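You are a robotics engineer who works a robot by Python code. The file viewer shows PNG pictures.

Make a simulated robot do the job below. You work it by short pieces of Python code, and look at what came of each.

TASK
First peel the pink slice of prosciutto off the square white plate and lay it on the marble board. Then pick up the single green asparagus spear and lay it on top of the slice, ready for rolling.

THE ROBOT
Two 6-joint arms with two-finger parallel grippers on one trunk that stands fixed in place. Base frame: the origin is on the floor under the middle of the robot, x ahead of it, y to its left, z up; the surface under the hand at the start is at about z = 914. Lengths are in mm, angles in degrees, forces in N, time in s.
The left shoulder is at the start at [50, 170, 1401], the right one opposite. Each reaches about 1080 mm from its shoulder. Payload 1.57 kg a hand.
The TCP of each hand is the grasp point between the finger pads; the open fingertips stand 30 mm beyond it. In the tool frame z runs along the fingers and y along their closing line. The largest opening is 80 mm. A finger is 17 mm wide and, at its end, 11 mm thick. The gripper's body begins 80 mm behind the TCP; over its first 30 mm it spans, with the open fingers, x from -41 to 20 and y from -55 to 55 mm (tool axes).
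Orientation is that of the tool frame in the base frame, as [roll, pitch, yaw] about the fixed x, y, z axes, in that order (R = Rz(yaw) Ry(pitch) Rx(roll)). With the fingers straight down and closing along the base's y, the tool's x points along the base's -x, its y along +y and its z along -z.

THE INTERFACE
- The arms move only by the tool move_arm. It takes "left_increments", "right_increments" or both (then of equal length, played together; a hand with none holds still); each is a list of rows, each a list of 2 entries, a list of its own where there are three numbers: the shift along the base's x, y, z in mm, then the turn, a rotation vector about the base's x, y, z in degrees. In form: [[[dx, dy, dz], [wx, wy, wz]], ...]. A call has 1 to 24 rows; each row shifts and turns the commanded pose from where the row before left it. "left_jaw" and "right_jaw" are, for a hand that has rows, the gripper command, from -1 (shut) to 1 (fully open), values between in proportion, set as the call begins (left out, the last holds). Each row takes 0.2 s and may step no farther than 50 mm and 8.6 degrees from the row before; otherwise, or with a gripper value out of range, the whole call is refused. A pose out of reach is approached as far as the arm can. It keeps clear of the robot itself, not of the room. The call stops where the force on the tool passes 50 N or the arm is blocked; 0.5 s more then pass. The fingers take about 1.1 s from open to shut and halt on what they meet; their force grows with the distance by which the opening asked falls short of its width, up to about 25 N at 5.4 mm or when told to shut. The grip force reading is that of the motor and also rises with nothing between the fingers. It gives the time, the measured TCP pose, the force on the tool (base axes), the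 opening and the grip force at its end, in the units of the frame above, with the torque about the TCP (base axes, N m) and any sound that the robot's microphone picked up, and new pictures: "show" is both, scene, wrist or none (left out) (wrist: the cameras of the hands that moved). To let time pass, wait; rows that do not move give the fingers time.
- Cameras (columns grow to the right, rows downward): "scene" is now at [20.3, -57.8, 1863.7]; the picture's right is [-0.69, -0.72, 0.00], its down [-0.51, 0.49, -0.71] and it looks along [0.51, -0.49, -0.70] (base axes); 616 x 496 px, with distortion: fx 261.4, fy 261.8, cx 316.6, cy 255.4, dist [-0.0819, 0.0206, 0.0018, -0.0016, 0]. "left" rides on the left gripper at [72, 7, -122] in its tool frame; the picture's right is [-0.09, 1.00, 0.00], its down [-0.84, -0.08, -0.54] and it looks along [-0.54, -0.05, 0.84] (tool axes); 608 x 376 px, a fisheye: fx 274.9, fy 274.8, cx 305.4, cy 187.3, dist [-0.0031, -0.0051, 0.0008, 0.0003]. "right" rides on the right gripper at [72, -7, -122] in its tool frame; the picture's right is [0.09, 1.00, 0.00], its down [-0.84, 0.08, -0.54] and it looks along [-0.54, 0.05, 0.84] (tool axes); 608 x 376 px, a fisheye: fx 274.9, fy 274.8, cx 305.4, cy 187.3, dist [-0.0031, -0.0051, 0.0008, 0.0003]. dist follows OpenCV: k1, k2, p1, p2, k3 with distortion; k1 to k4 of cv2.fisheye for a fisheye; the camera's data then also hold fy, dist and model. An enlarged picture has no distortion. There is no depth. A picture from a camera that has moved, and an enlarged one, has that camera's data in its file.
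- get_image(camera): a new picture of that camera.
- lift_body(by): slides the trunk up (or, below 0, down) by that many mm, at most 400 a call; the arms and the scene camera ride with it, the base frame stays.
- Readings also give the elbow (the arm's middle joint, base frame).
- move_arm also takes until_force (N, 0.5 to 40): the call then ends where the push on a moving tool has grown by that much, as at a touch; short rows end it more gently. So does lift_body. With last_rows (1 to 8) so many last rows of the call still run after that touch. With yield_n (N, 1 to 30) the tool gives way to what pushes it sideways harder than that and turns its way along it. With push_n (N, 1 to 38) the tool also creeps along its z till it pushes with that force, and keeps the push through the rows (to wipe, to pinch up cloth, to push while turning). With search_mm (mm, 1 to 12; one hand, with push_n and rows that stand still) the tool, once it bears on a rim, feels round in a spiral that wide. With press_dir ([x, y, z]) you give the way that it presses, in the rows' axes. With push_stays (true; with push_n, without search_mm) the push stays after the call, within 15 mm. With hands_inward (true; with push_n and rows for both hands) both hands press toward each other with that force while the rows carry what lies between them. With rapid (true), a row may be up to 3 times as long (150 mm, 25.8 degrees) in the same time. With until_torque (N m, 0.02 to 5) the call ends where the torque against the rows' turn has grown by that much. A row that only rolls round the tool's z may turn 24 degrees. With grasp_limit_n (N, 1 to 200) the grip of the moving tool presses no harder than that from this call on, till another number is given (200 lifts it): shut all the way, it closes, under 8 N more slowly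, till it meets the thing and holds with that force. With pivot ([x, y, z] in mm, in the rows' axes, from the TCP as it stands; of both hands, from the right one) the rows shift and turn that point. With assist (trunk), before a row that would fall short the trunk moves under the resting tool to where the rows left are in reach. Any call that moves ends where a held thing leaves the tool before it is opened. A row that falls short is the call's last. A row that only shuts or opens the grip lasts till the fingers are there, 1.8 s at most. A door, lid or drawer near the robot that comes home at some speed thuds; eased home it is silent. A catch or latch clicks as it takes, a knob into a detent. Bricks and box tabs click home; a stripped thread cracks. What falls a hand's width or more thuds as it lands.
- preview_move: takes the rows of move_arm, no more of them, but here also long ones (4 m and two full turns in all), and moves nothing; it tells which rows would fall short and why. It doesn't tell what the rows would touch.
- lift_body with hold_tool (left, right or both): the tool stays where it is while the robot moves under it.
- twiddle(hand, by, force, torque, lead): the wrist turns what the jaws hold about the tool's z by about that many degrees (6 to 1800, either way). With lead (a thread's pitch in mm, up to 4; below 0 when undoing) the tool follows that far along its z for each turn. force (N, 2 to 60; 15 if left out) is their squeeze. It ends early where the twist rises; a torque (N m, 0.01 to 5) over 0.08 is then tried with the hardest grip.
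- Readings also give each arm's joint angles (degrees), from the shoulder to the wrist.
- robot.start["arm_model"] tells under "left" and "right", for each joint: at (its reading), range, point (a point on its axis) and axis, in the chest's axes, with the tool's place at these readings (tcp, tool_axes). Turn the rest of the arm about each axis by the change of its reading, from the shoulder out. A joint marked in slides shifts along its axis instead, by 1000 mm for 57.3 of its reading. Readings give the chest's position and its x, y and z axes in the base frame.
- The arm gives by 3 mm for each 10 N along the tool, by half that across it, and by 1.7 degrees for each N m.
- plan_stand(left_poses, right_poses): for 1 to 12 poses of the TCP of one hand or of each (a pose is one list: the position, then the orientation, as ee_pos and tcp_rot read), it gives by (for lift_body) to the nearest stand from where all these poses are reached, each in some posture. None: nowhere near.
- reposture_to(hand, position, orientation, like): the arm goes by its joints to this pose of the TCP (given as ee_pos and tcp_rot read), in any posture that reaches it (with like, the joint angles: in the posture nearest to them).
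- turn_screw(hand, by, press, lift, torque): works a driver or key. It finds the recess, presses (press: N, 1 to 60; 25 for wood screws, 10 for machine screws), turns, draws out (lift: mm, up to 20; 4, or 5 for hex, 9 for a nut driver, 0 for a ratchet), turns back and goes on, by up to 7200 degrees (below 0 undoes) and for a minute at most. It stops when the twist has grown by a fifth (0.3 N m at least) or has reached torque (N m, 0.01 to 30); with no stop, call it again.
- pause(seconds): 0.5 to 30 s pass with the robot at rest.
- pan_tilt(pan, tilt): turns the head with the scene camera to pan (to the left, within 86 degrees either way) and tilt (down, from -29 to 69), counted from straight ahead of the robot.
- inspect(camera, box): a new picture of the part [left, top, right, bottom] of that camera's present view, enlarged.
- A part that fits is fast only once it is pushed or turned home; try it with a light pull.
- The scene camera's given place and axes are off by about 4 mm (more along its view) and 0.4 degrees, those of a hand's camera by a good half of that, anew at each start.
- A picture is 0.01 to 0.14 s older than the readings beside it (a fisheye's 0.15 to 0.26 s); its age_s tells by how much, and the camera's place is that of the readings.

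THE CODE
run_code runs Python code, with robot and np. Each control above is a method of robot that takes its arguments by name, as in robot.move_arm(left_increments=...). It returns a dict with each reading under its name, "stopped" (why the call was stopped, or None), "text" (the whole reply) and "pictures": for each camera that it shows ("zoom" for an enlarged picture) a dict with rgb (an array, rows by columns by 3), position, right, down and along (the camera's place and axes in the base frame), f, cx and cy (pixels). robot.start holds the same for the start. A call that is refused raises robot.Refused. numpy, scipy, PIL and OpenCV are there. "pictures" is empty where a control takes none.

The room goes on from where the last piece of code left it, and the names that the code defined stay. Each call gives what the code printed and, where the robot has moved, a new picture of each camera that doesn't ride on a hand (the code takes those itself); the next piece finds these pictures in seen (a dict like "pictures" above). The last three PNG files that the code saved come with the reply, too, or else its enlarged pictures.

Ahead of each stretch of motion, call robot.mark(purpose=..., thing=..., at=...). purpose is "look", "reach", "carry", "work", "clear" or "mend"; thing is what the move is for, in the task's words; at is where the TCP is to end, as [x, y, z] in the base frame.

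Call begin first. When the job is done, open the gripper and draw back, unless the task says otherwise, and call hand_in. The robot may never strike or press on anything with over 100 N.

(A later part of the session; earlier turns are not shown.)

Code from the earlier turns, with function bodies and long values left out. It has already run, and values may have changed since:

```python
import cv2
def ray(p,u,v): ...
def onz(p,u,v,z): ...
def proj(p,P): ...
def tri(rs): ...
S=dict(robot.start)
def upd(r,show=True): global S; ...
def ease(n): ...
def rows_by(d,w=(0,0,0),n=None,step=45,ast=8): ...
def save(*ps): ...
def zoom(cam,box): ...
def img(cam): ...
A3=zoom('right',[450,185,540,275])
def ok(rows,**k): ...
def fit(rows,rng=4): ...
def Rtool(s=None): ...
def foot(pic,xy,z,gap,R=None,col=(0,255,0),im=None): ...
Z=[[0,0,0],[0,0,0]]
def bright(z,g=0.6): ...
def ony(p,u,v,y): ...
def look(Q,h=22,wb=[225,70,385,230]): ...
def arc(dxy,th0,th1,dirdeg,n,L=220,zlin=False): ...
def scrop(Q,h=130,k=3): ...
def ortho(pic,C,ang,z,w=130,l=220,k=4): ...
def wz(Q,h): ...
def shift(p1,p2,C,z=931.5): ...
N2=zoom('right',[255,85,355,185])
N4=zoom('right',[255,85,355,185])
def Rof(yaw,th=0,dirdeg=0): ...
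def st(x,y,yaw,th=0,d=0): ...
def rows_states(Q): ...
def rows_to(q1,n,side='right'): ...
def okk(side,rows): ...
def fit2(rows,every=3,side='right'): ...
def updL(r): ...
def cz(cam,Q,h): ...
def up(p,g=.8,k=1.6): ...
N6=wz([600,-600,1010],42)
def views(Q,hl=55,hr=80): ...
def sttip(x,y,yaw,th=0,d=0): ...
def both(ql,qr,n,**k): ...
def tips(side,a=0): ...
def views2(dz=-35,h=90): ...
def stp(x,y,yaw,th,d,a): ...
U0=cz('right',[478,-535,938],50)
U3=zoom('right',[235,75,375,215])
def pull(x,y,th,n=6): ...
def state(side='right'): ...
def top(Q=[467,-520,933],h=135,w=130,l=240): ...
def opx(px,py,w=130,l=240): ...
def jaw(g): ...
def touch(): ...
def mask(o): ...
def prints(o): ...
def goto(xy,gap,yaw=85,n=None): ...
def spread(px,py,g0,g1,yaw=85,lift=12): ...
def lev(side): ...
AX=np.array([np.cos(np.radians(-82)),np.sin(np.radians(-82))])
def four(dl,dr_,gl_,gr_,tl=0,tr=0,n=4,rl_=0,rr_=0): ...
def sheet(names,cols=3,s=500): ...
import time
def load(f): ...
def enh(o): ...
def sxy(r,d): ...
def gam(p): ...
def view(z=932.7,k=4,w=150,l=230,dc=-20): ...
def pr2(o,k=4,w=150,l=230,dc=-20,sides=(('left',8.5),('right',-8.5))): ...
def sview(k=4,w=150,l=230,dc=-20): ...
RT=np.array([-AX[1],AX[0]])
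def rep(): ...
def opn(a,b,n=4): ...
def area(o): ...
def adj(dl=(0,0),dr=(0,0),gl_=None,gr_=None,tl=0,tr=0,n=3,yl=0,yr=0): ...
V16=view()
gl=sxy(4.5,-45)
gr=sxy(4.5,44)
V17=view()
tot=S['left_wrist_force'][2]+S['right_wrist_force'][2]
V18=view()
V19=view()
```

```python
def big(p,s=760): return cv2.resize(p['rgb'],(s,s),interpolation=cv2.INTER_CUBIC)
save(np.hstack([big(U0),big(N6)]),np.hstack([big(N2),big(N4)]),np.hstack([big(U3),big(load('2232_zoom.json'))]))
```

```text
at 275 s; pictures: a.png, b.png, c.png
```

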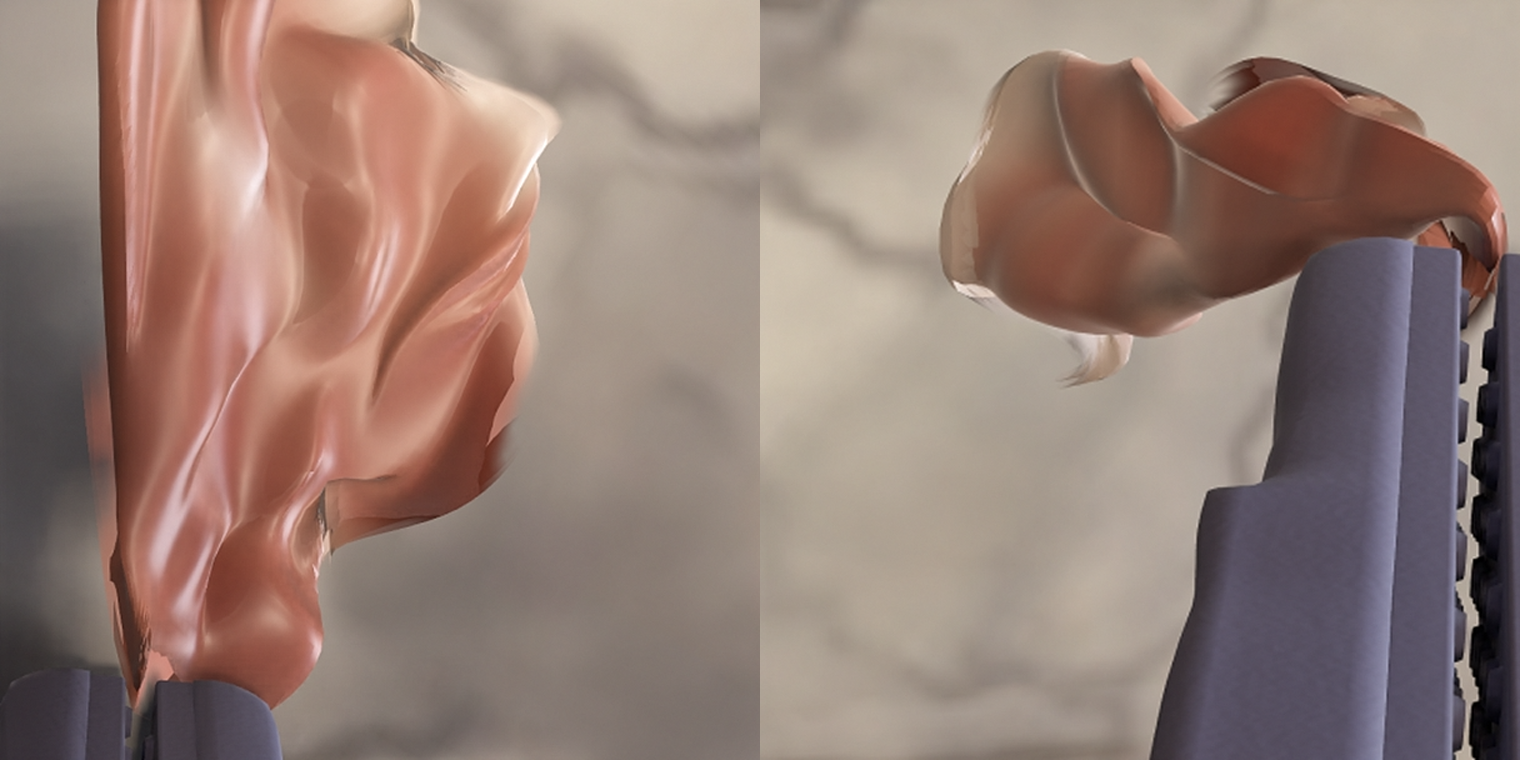

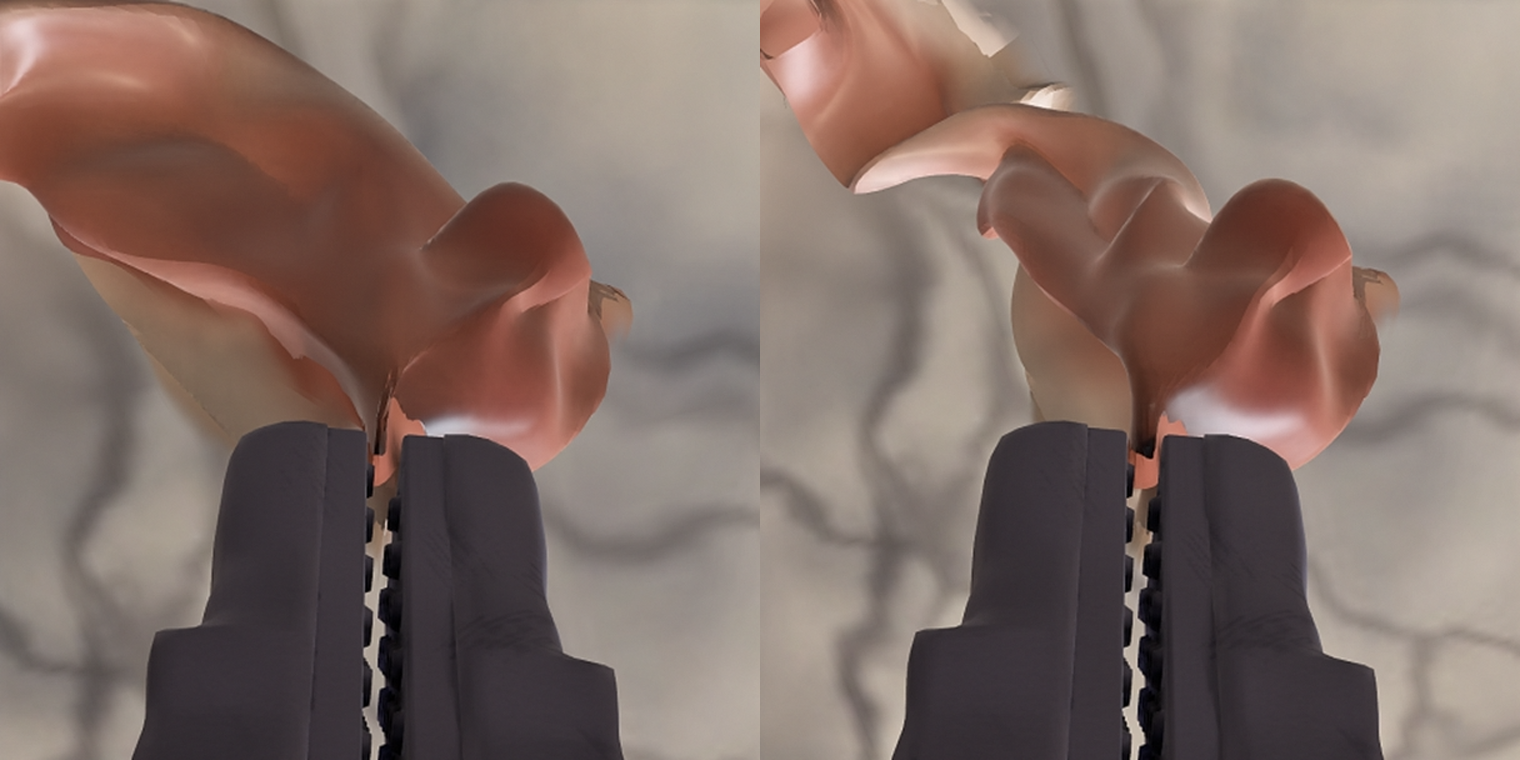

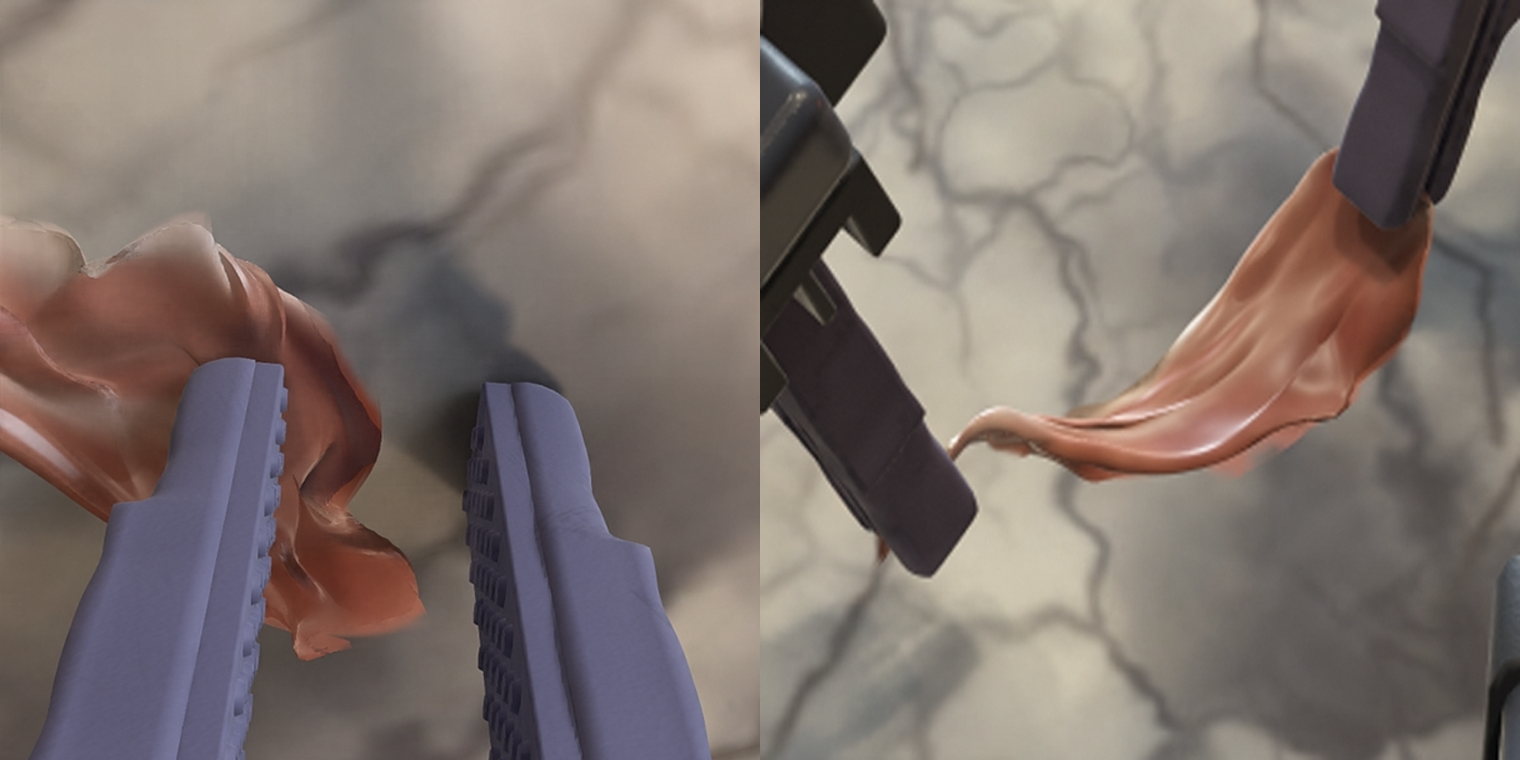

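```python
adj(dl=(0,0),dr=(0,-3),gl_=52,gr_=49,n=3);rep()
V20=view()
robot.mark(purpose='clear',thing='pink slice of prosciutto',at=[455,-575,1022])
updL(robot.lift_body(by=58));time.sleep(0.3)
V21=view();save(np.hstack([pr2(V20),V21]),cz('left',[*sxy(0,-10),933],70));print(area(V21))
```

```text
fit [(0, 0.8, 9), (2, 0.4, 8)]
fit [(0, 0.4, 8), (2, 0.4, 8)]
t 276.8 L pos [442.4, -468.4, 966.2] rot [179.9, 20.4, 103.2] F [3.0, -3.9, 13.7] gap 50.7 gf 0.1 stop None J [-56.3, 0.0, 7.9, 8.0, 7.4, -70.9, -21.7] | R [456.6, -576.3, 966.5] [1.0, -1.0, 15.3] 48.3
[ 443.  -470.8  935.1] [ 456.7 -573.8  935.4] gf 0.1 0.1
left roll 0.09 F [ 3.  -3.9 13.7] imbalance N 6.5
right roll 0.19 F [ 1.  -1.  15.3] imbalance N 2.5
t 278.1 L pos [443.3, -467.9, 1023.2] rot [179.8, 20.1, 103.2] F [0.6, -0.1, 0.8] gap 51.3 gf 0.1 stop None J [-56.3, 0.0, 7.9, 7.9, 7.1, -71.2, -21.7] | R [456.6, -577.1, 1021.8] [0.1, -0.8, 0.9] 49.3
(5052, 7565)
at 278 s; pictures: scene, a.png, b.png
```

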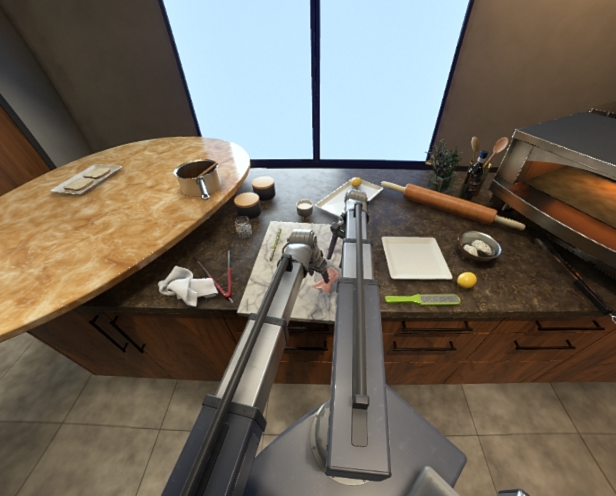

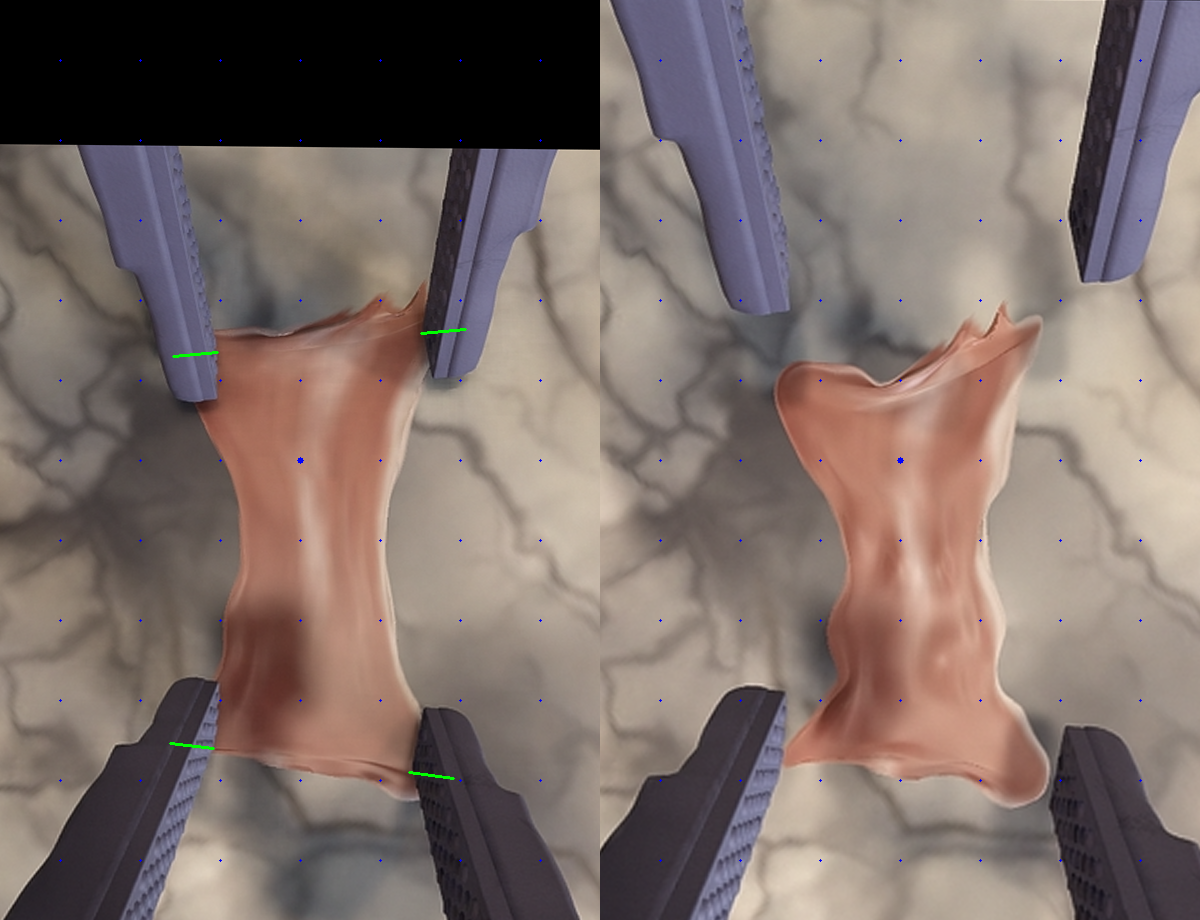

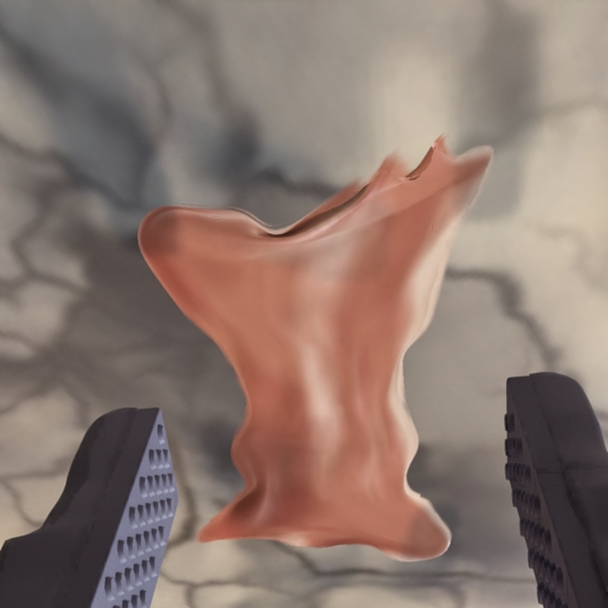

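```python
g=sxy(4.5,5)
robot.mark(purpose='mend',thing='pink slice of prosciutto',at=[g[0],g[1],966])
both(st(575,-300,70,35,-115),st(g[0],g[1],98),14,left_jaw=1,right_jaw=jaw(16))
print(state('left'),state('right'),g)
if np.linalg.norm(state('right')[:2]-g)<5 and np.hypot(*state('right')[3:])<1:
    updL(robot.lift_body(by=973-S['right_ee_pos'][2]))
V22=view();save(np.hstack([pr2(V21,sides=(('right',8.5),('right',-8.5))),V22]),cz('left',[*sxy(0,0),933],50))
```

```text
fit [(0, 0.0, 7), (3, 0.0, 7), (6, 0.8, 7), (9, -0.4, 8), (12, -0.4, 8), (13, -0.8, 7)]
fit [(0, 0.0, 9), (3, 0.0, 7), (6, 0.8, 7), (9, -0.4, 6), (12, -0.4, 6), (13, -0.4, 8)]
every row is in reach
t 281.4 L pos [573.4, -302.0, 1048.9] rot [-176.2, 34.7, 71.5] F [-0.2, 0.3, 0.7] gap 79.4 gf 0.1 stop None J [-31.6, 0.0, 7.9, 8.0, 34.7, -86.2, -79.3] | R [451.5, -524.1, 1010.4] [-0.3, 0.7, -1.1] 17.6
[ 573.4 -302.    70.3  -14.8  -31.6] [ 451.5 -524.1   98.     0.2    0. ] [ 451.2 -524.3]
t 282.5 L pos [574.7, -301.7, 1010.9] rot [-176.2, 34.7, 71.0] F [0.2, -0.2, 0.4] gap 79.4 gf 0.0 stop None J [-31.6, 0.0, 8.0, 8.0, 34.8, -86.5, -79.6] | R [451.9, -523.6, 972.5] [0.5, -0.2, 0.0] 17.6
at 282 s; pictures: scene, a.png, b.png
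```

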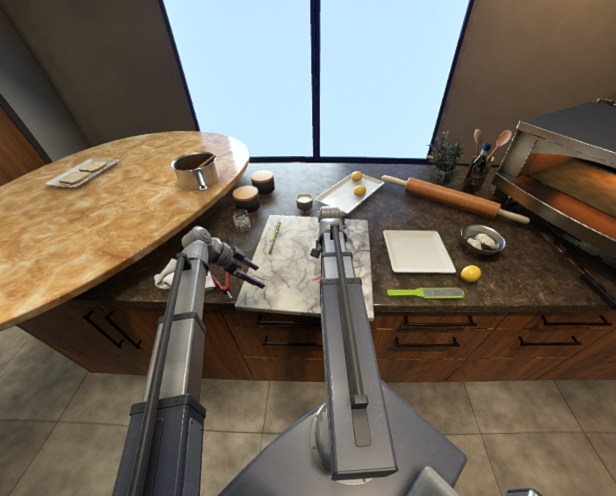

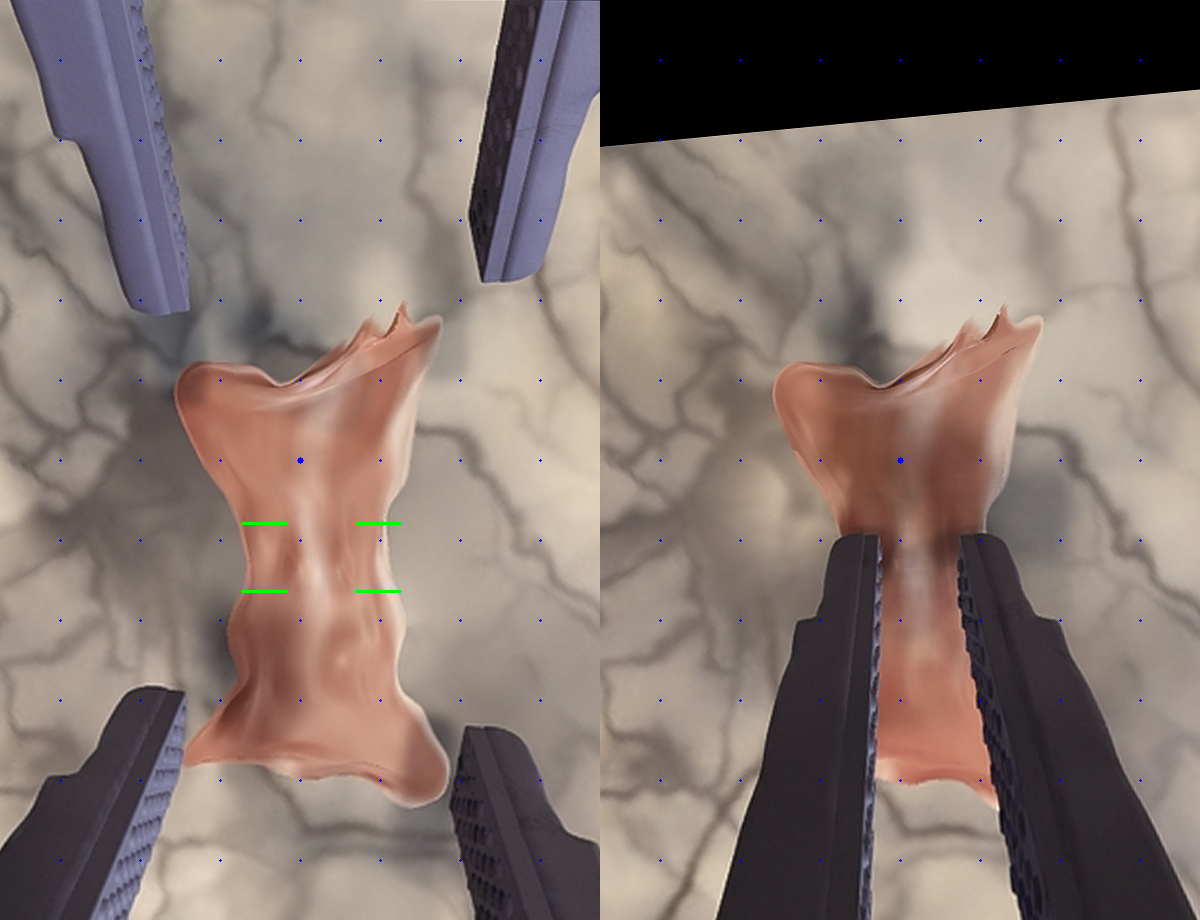

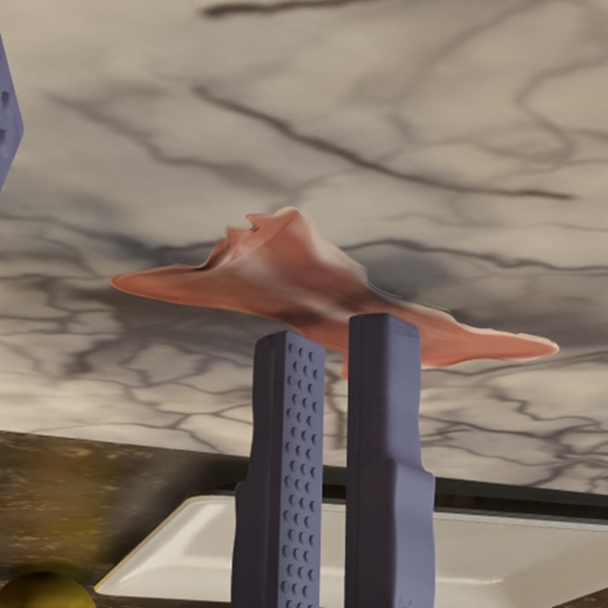

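```python
touch()
upd(robot.move_arm(right_increments=[Z],right_jaw=jaw(31)));time.sleep(0.3)
V23=view();a=cz('left',[*sxy(0,0),933],55);oa=ortho(a,sxy(-3.6,-20+4.4),-82,932.7,w=150,l=230)
save(np.hstack([V21,V23,oa]));print(area(V23),(mask(V23)|mask(oa)).sum()/16)
```

```text
t 283.7 pos [451.0, -524.7, 964.8] rot [179.9, 0.0, 98.0] F [0.6, -1.6, 7.8] gap 14.8 gf 0.4 stop the force on the tool changed by as much as was asked; the commanded pose is now the measured one | LF [-1.2, 0.3, -0.3] J [41.5, 0.0, 3.8, 3.8, 0.1, -90.0, 40.4]
t 284.9 pos [451.0, -524.7, 964.9] rot [-180.0, -0.2, 98.1] F [-1.6, 0.3, 6.9] gap 31.0 gf 0.1 stop None | LF [0.4, 0.0, 0.0] J [41.5, 0.0, 3.9, 3.9, 0.1, -90.1, 40.4]
(4402, 6349) 5699.125
at 285 s; pictures: scene, a.png
```

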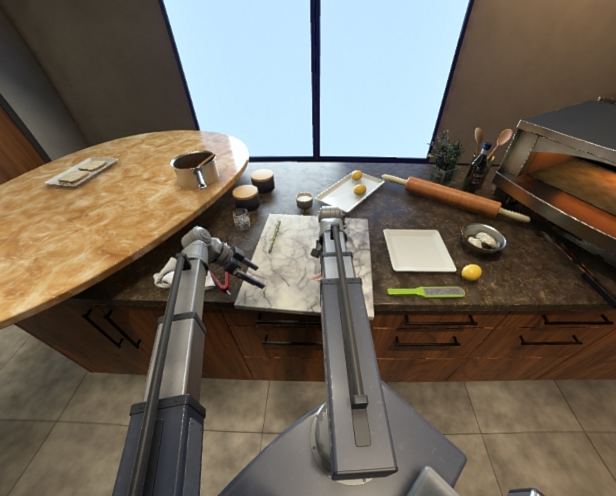

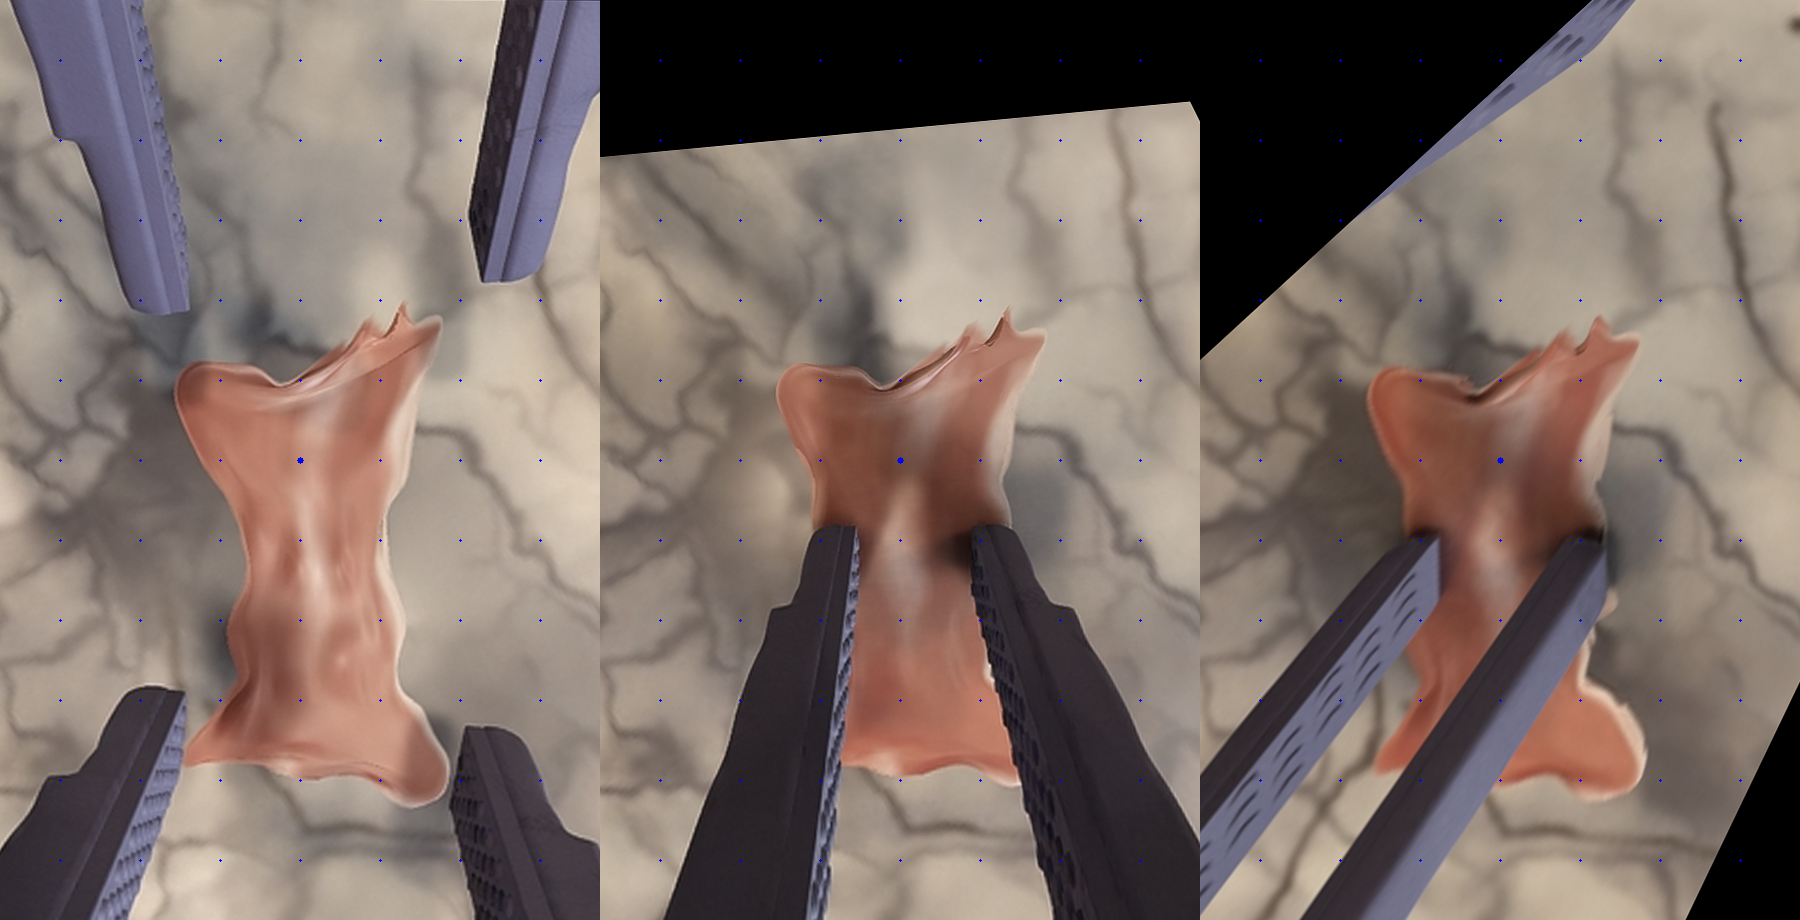

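```python
robot.mark(purpose='reach',thing='single green asparagus spear',at=[744,-506,967])
upd(robot.lift_body(by=42));time.sleep(0.3)
V24=view();print(area(V24))
upd(robot.move_arm(right_increments=fit2(rows_to(st(744,-506,130),15)),right_jaw=jaw(42)))
print([l for l in S['text'].split('\n') if 'reach' in l]);time.sleep(0.3)
P1=cz('right',[744,-506,940],180)
oa=ortho(P1,[744,-506],-50,940,w=100,l=280,k=3)
c=proj(img('scene'),[744,-506,940]);H1=zoom('scene',[c[0]-28,c[1]-24,c[0]+28,c[1]+24])
save(V24,np.hstack([oa,ortho(A3,[744,-506],-50,940,w=100,l=280,k=3),ortho(H1,[744,-506],-50,940,w=100,l=280,k=3)]),P1)
```

```text
t 286.1 pos [451.5, -523.3, 1007.1] rot [179.9, -0.2, 98.1] F [-0.1, 0.4, -0.9] gap 31.0 gf 0.0 stop None | LF [0.4, 0.0, 0.3] J [41.5, 0.0, 3.9, 3.9, 0.2, -90.1, 40.4]
(4938, 6576)
fit [(0, 0.0, 7), (3, 0.4, 6), (6, 0.8, 7), (9, -0.4, 6), (12, -1.1, 6), (14, -0.4, 6)]
t 289.1 pos [714.7, -507.9, 1007.1] rot [-179.9, 0.0, 126.5] F [0.2, -0.1, 0.2] gap 41.7 gf 0.1 stop None | LF [0.2, 0.2, -0.4] J [26.9, 0.0, 9.9, 9.9, -0.1, -89.9, 26.7]
["right hand out of reach, approached as far as the arm can: row 13 (row 13: the arm can't take that pose from this posture; short by 16.0 mm and 2.0 degrees)"]
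at 289 s; pictures: scene, a.png, b.png, c.png
```

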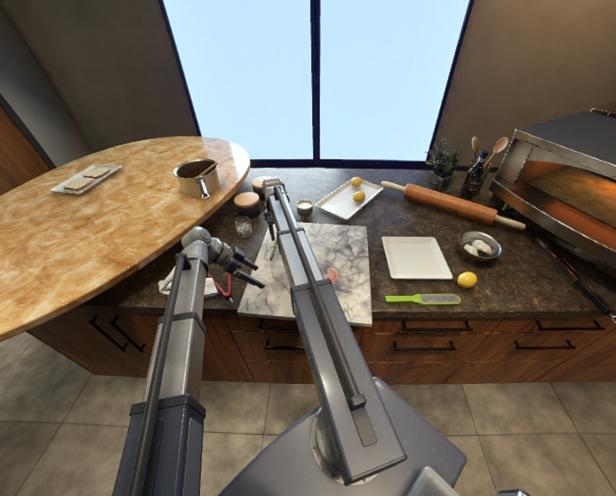

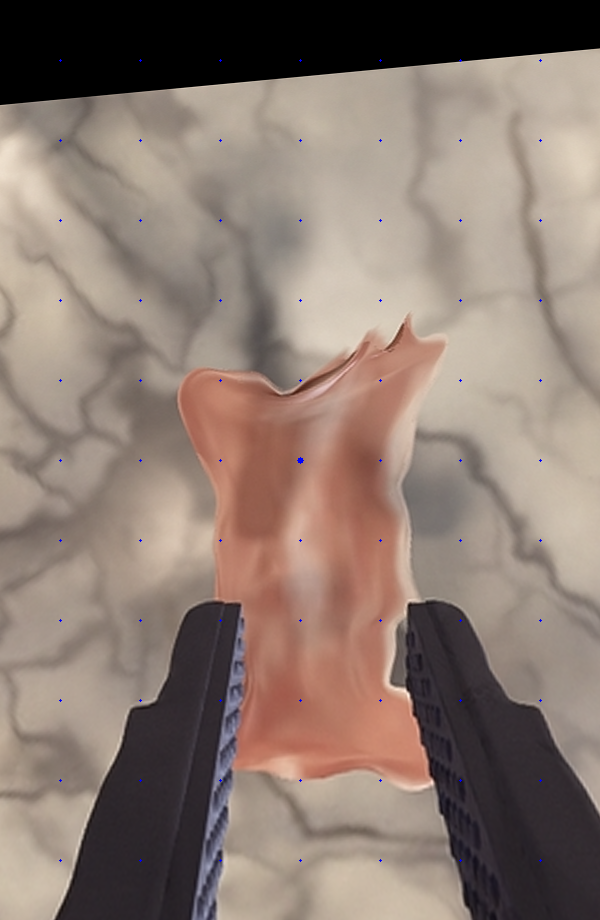

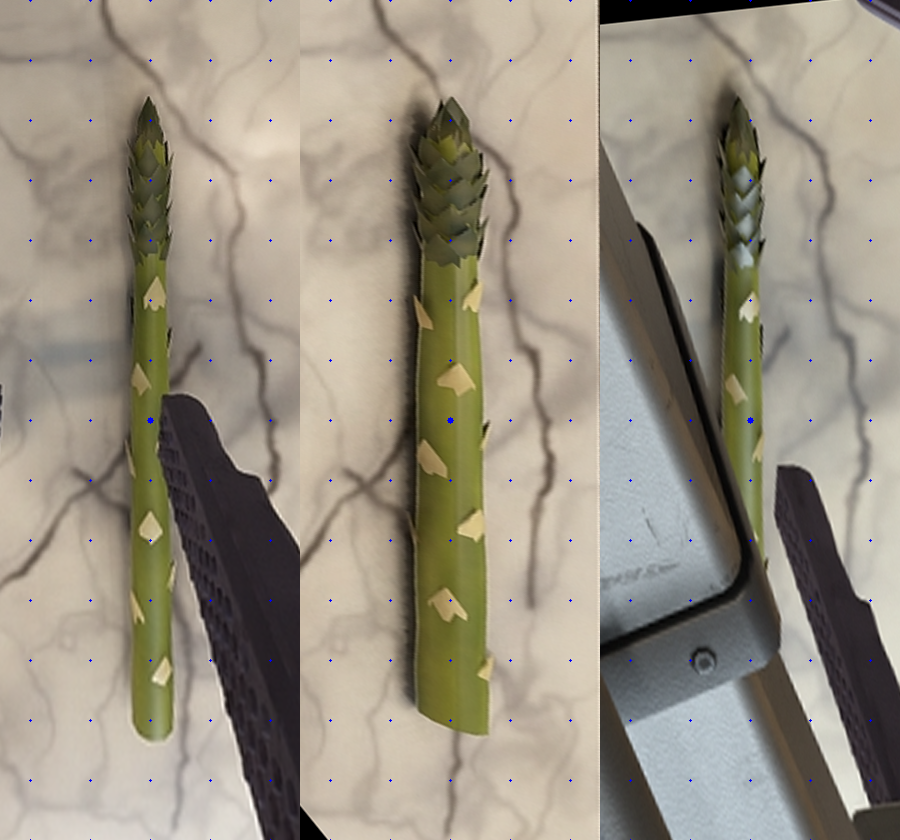

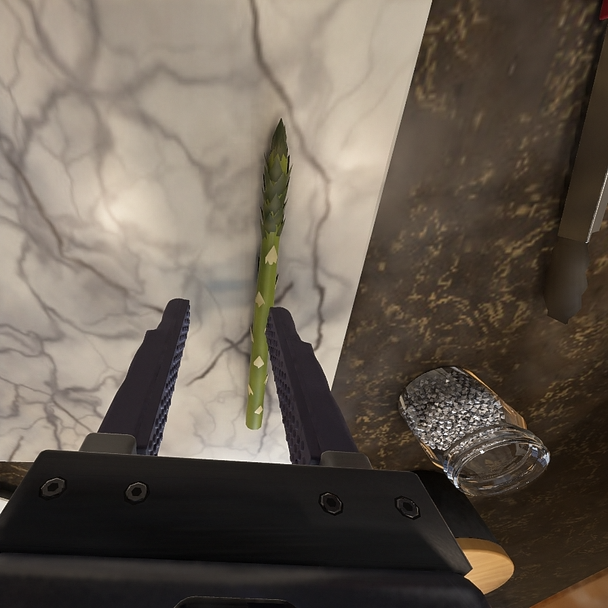

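```python
goto([746.5,-509],42,130,n=4)
if np.linalg.norm(np.array(S['right_ee_pos'][:2])-[746.5,-509])<5:
    upd(robot.lift_body(by=966.3-S['right_ee_pos'][2],until_force=3))
time.sleep(0.3)
P2=cz('right',[746,-509,940],150)
save(np.hstack([ortho(P2,[744,-506],-50,939,w=100,l=280,k=3)]),P2,cz('right',[746,-509,940],50))
```

```text
fit [(0, -0.8, 7), (3, -0.8, 7)]
t 290.4 pos [744.9, -509.0, 1005.9] rot [-179.9, 0.3, 130.4] F [-0.1, 0.7, -0.3] gap 41.7 gf 0.0 stop None | LF [0.5, 1.4, -0.9] J [26.0, 0.0, 10.7, 10.7, -0.1, -89.7, 23.7]
t 293.3 pos [745.5, -509.8, 967.8] rot [-179.9, 0.3, 130.4] F [0.7, -0.4, -0.3] gap 41.7 gf 0.2 stop None | LF [-0.4, -0.1, -0.7] J [26.0, 0.0, 10.7, 10.7, -0.1, -89.7, 23.6]
at 293 s; pictures: scene, a.png, b.png, c.png
```

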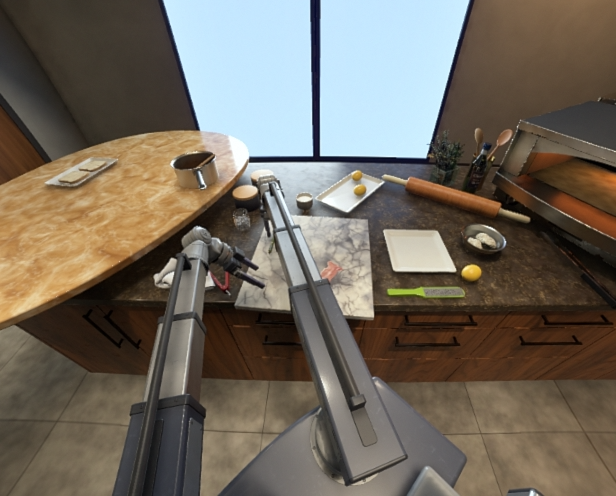

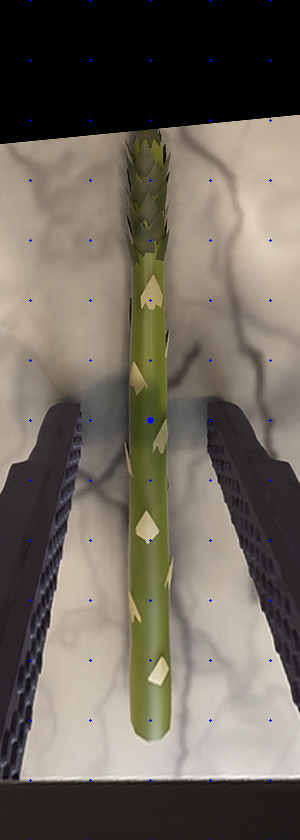

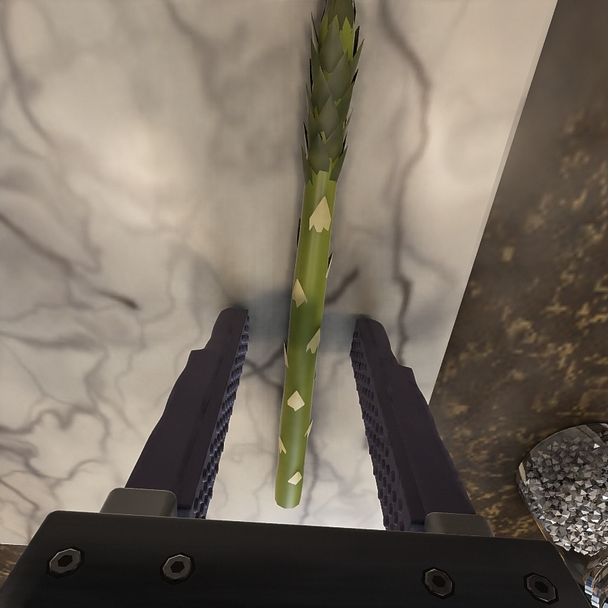

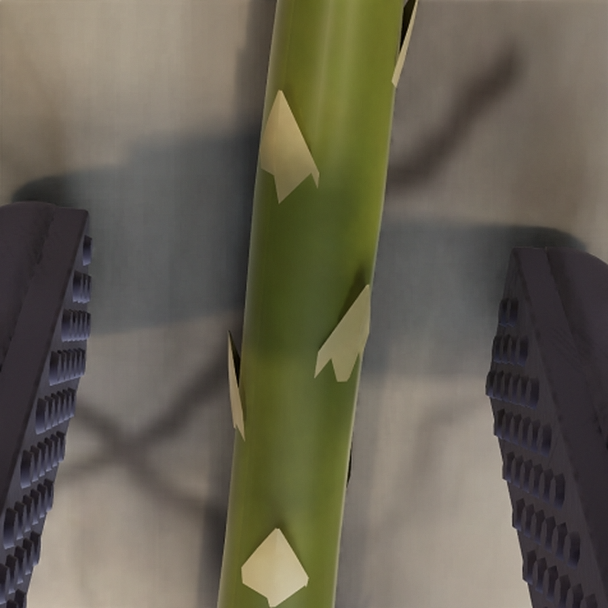

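```python
upd(robot.lift_body(by=-2.2,until_force=2.5))
upd(robot.move_arm(right_increments=[Z],right_jaw=-1,grasp_limit_n=10))
zg=S['right_ee_pos'][2]
if 7<S['right_finger_gap']<16:
    robot.mark(purpose='carry',thing='single green asparagus spear',at=[450,-524,967])
    upd(robot.lift_body(by=32))
time.sleep(0.3)
P3=cz('right',tips('right'),150);save(P3,cz('left',tips('right'),95),cz('right',tips('right'),50))
c=proj(img('scene'),[450,-524,933]);H2=zoom('scene',[c[0]-30,c[1]-24,c[0]+30,c[1]+24]);o=ortho(H2,sxy(0,-17),-82,932.7,w=150,l=230);print(area(o))
m=np.argwhere(mask(o));print('centroid r,d',m[:,1].mean()/4-75,m[:,0].mean()/4-135)
save(np.hstack([P3['rgb'],cz('right',tips('right'),50)['rgb']]),cz('left',tips('right'),95),o)
```

```text
t 294.2 pos [744.7, -508.8, 966.0] rot [-179.9, 0.3, 130.4] F [-0.7, 0.3, -0.3] gap 41.7 gf 0.1 stop None | LF [0.2, 0.3, 0.2] J [26.0, 0.0, 10.6, 10.6, -0.1, -89.7, 23.7]
t 296.2 pos [746.2, -510.5, 964.6] rot [179.9, -0.1, 130.4] F [0.5, 1.1, -0.2] gap 13.2 gf 8.4 stop None | LF [-0.2, -0.1, 1.1] J [26.0, 0.0, 10.7, 10.7, 0.1, -90.1, 23.6]
t 297.3 pos [745.5, -509.8, 997.9] rot [179.9, -0.1, 130.4] F [-0.9, 0.7, -0.1] gap 12.8 gf 7.7 stop None | LF [-0.6, 0.6, -0.1] J [26.1, 0.0, 10.7, 10.7, 0.1, -90.1, 23.6]
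(2966, 3938)
centroid r,d 0.560423119876944 29.830783656784035
at 297 s; pictures: scene, a.png, b.png, c.png
```

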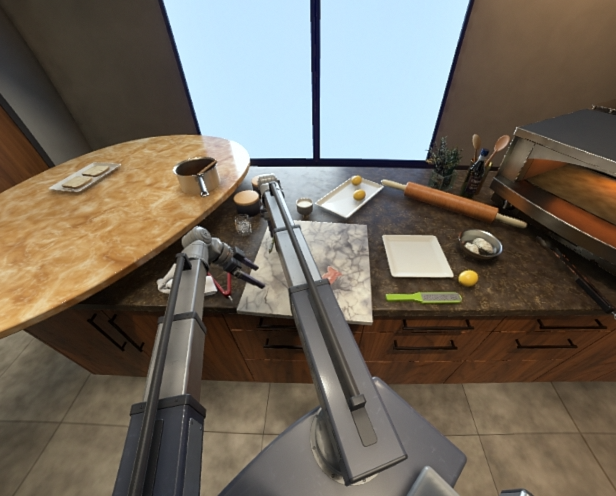

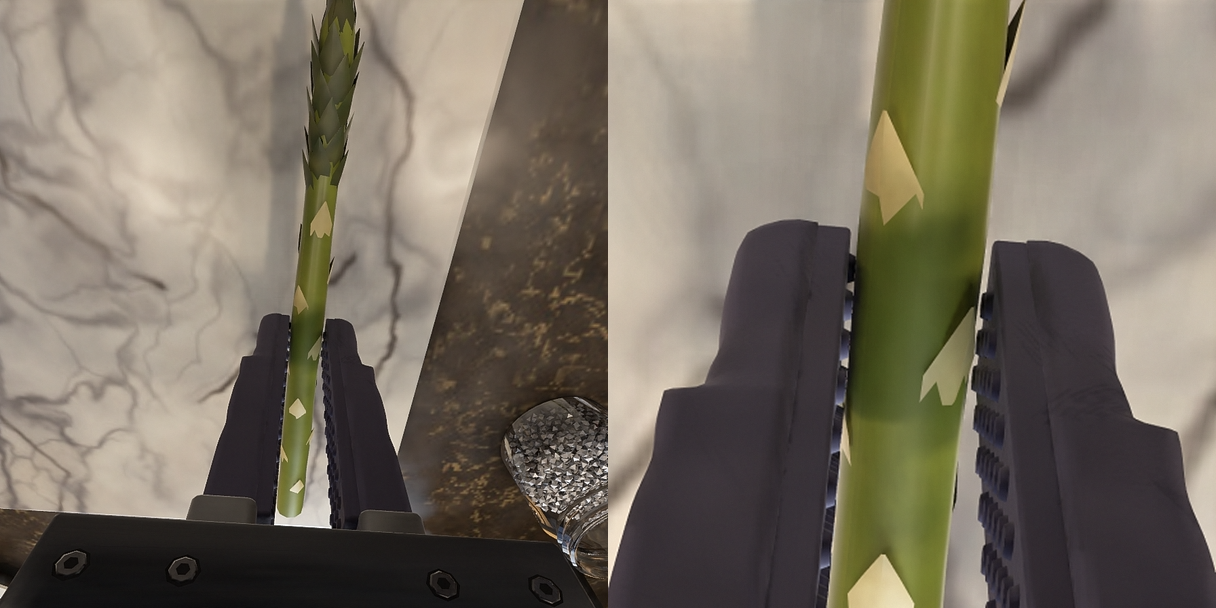

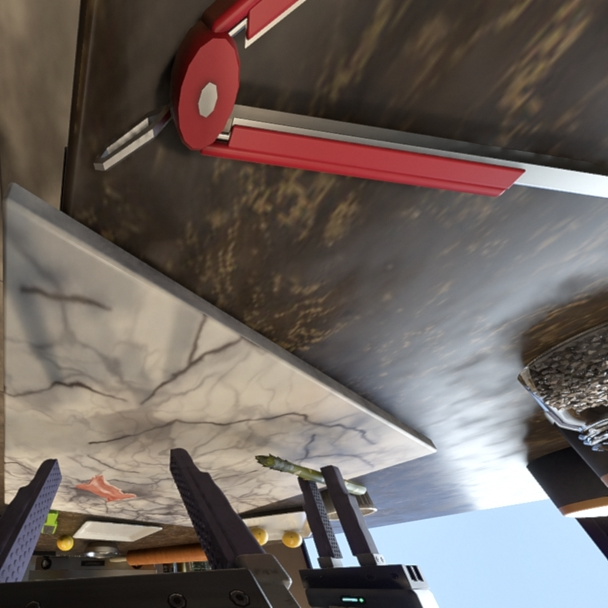

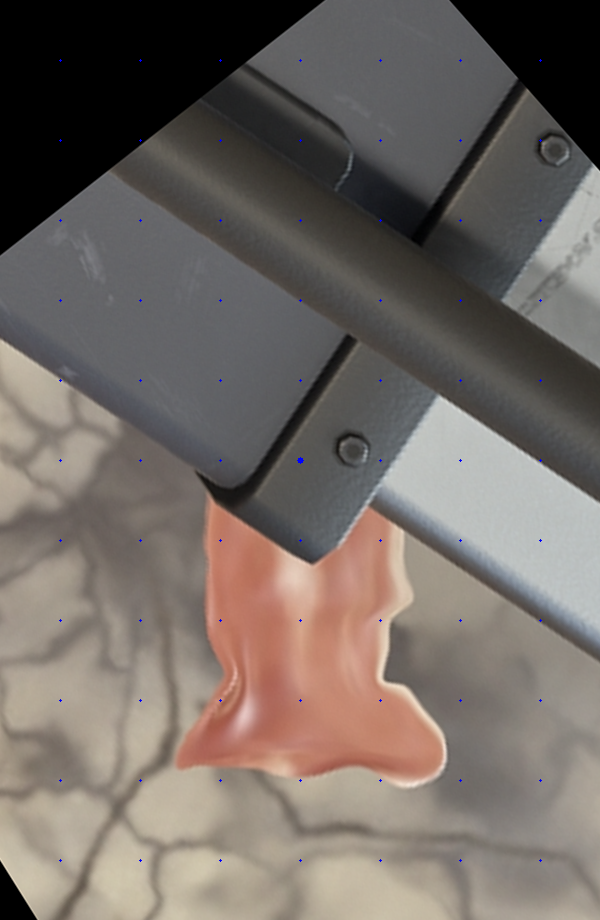

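```python
g=sxy(2.5,9)
robot.mark(purpose='carry',thing='single green asparagus spear',at=[g[0],g[1],967])
upd(robot.move_arm(right_increments=fit2(rows_to(st(g[0],g[1],115),18),every=2)))
print(g,[l for l in S['text'].split('\n') if 'reach' in l]);time.sleep(0.3)
V25=view();save(np.hstack([pr2(V24,sides=(('right',8.5),('right',-8.5))),V25]),cz('left',[g[0],g[1],950],90))
```

```text
fit [(0, 0.0, 7), (2, 0.0, 7), (4, 1.1, 6), (6, -0.4, 6), (8, 0.0, 7), (10, -0.4, 6), (12, -0.8, 7), (14, -0.8, 7), (16, -0.4, 6), (17, 0.4, 6)]
t 298.5 pos [699.5, -511.7, 997.9] rot [179.7, 0.1, 127.9] F [-0.2, -0.1, 0.0] gap 12.8 gf 8.4 stop None | LF [0.4, 0.7, 1.3] J [27.8, 0.0, 9.5, 9.5, 0.2, -89.7, 24.4]
[ 449.7 -528.6] ["right hand out of reach, approached as far as the arm can: row 5 (row 5: the arm can't take that pose from this posture; short by 10.0 mm and 0.0 degrees)"]
at 299 s; pictures: scene, a.png, b.png
```

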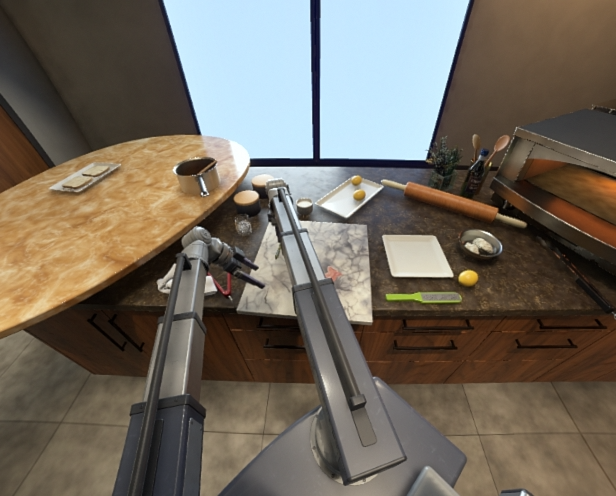

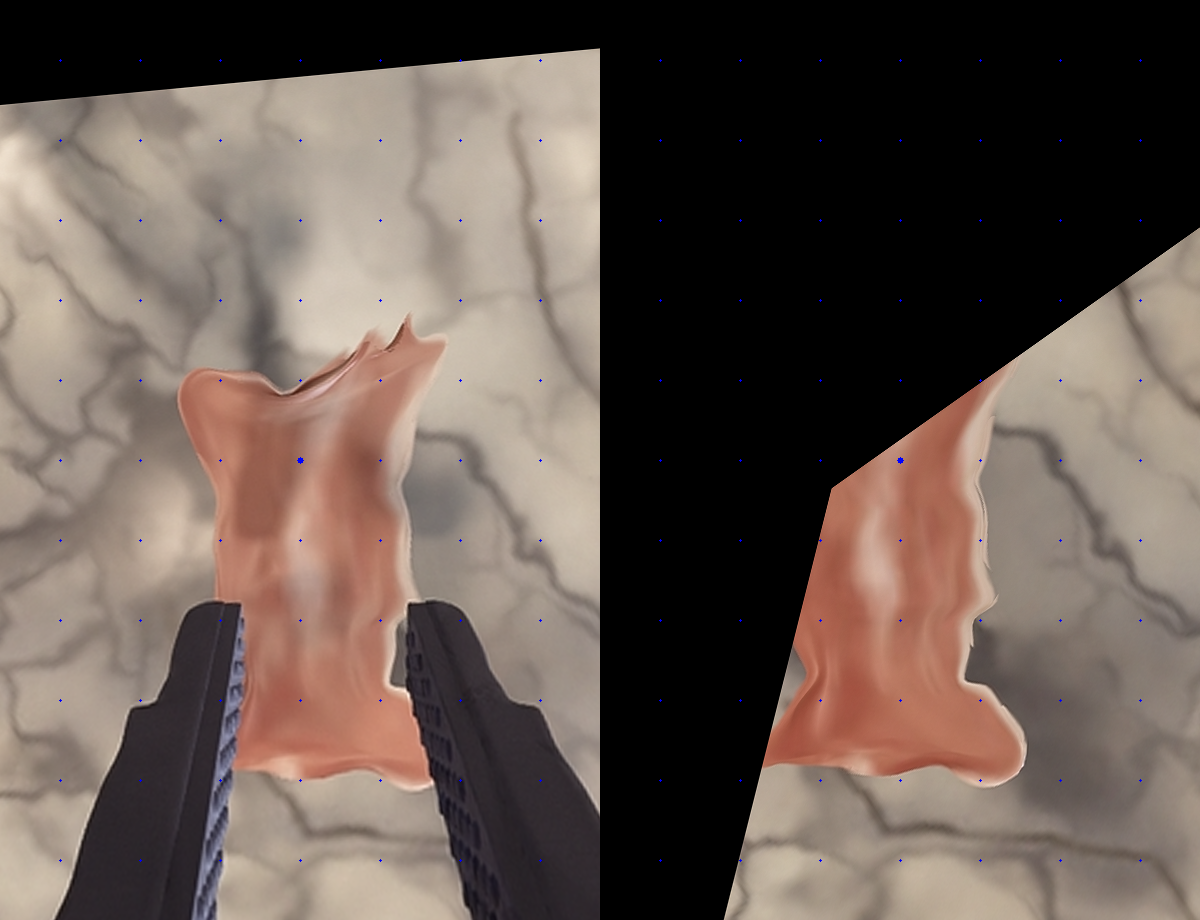

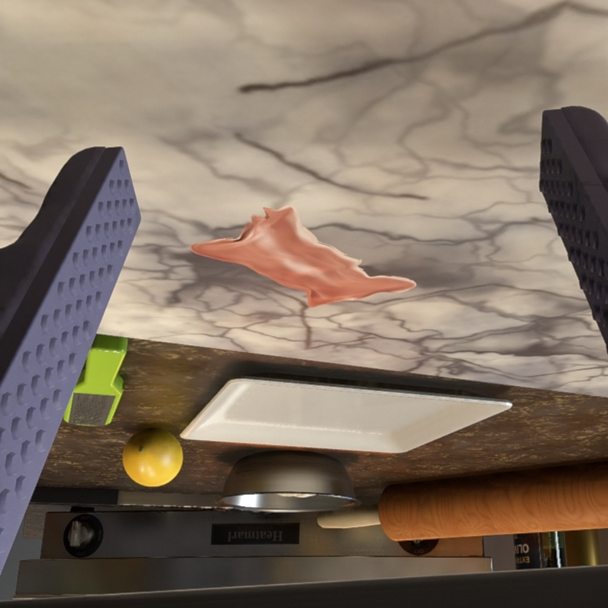

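```python
for k in range(3):
    d=np.linalg.norm(np.array(S['right_ee_pos'][:2])-g)
    if d<3.5 or S['right_finger_gap']<8: break
    upd(robot.move_arm(right_increments=fit2(rows_to(st(g[0],g[1],115),int(max(3,np.ceil(d/16)))),every=3)))
    print([l for l in S['text'].split('\n') if 'reach' in l])
time.sleep(0.3)
V25=view();save(np.hstack([pr2(V24,sides=(('right',8.5),('right',-8.5))),V25]),cz('left',[g[0],g[1],950],90))
```

```text
fit [(0, 0.0, 7), (3, 1.5, 7), (6, 0.8, 7), (9, 0.0, 7), (12, -1.1, 6), (15, -0.8, 7)]
t 302.0 pos [448.0, -529.0, 996.4] rot [180.0, 0.0, 115.1] F [0.3, 0.2, 0.5] gap 12.8 gf 8.2 stop None | LF [-0.2, 0.2, -0.3] J [42.0, 0.0, 3.9, 3.9, 0.0, -90.0, 22.9]
[]
at 302 s; pictures: scene, a.png, b.png
```

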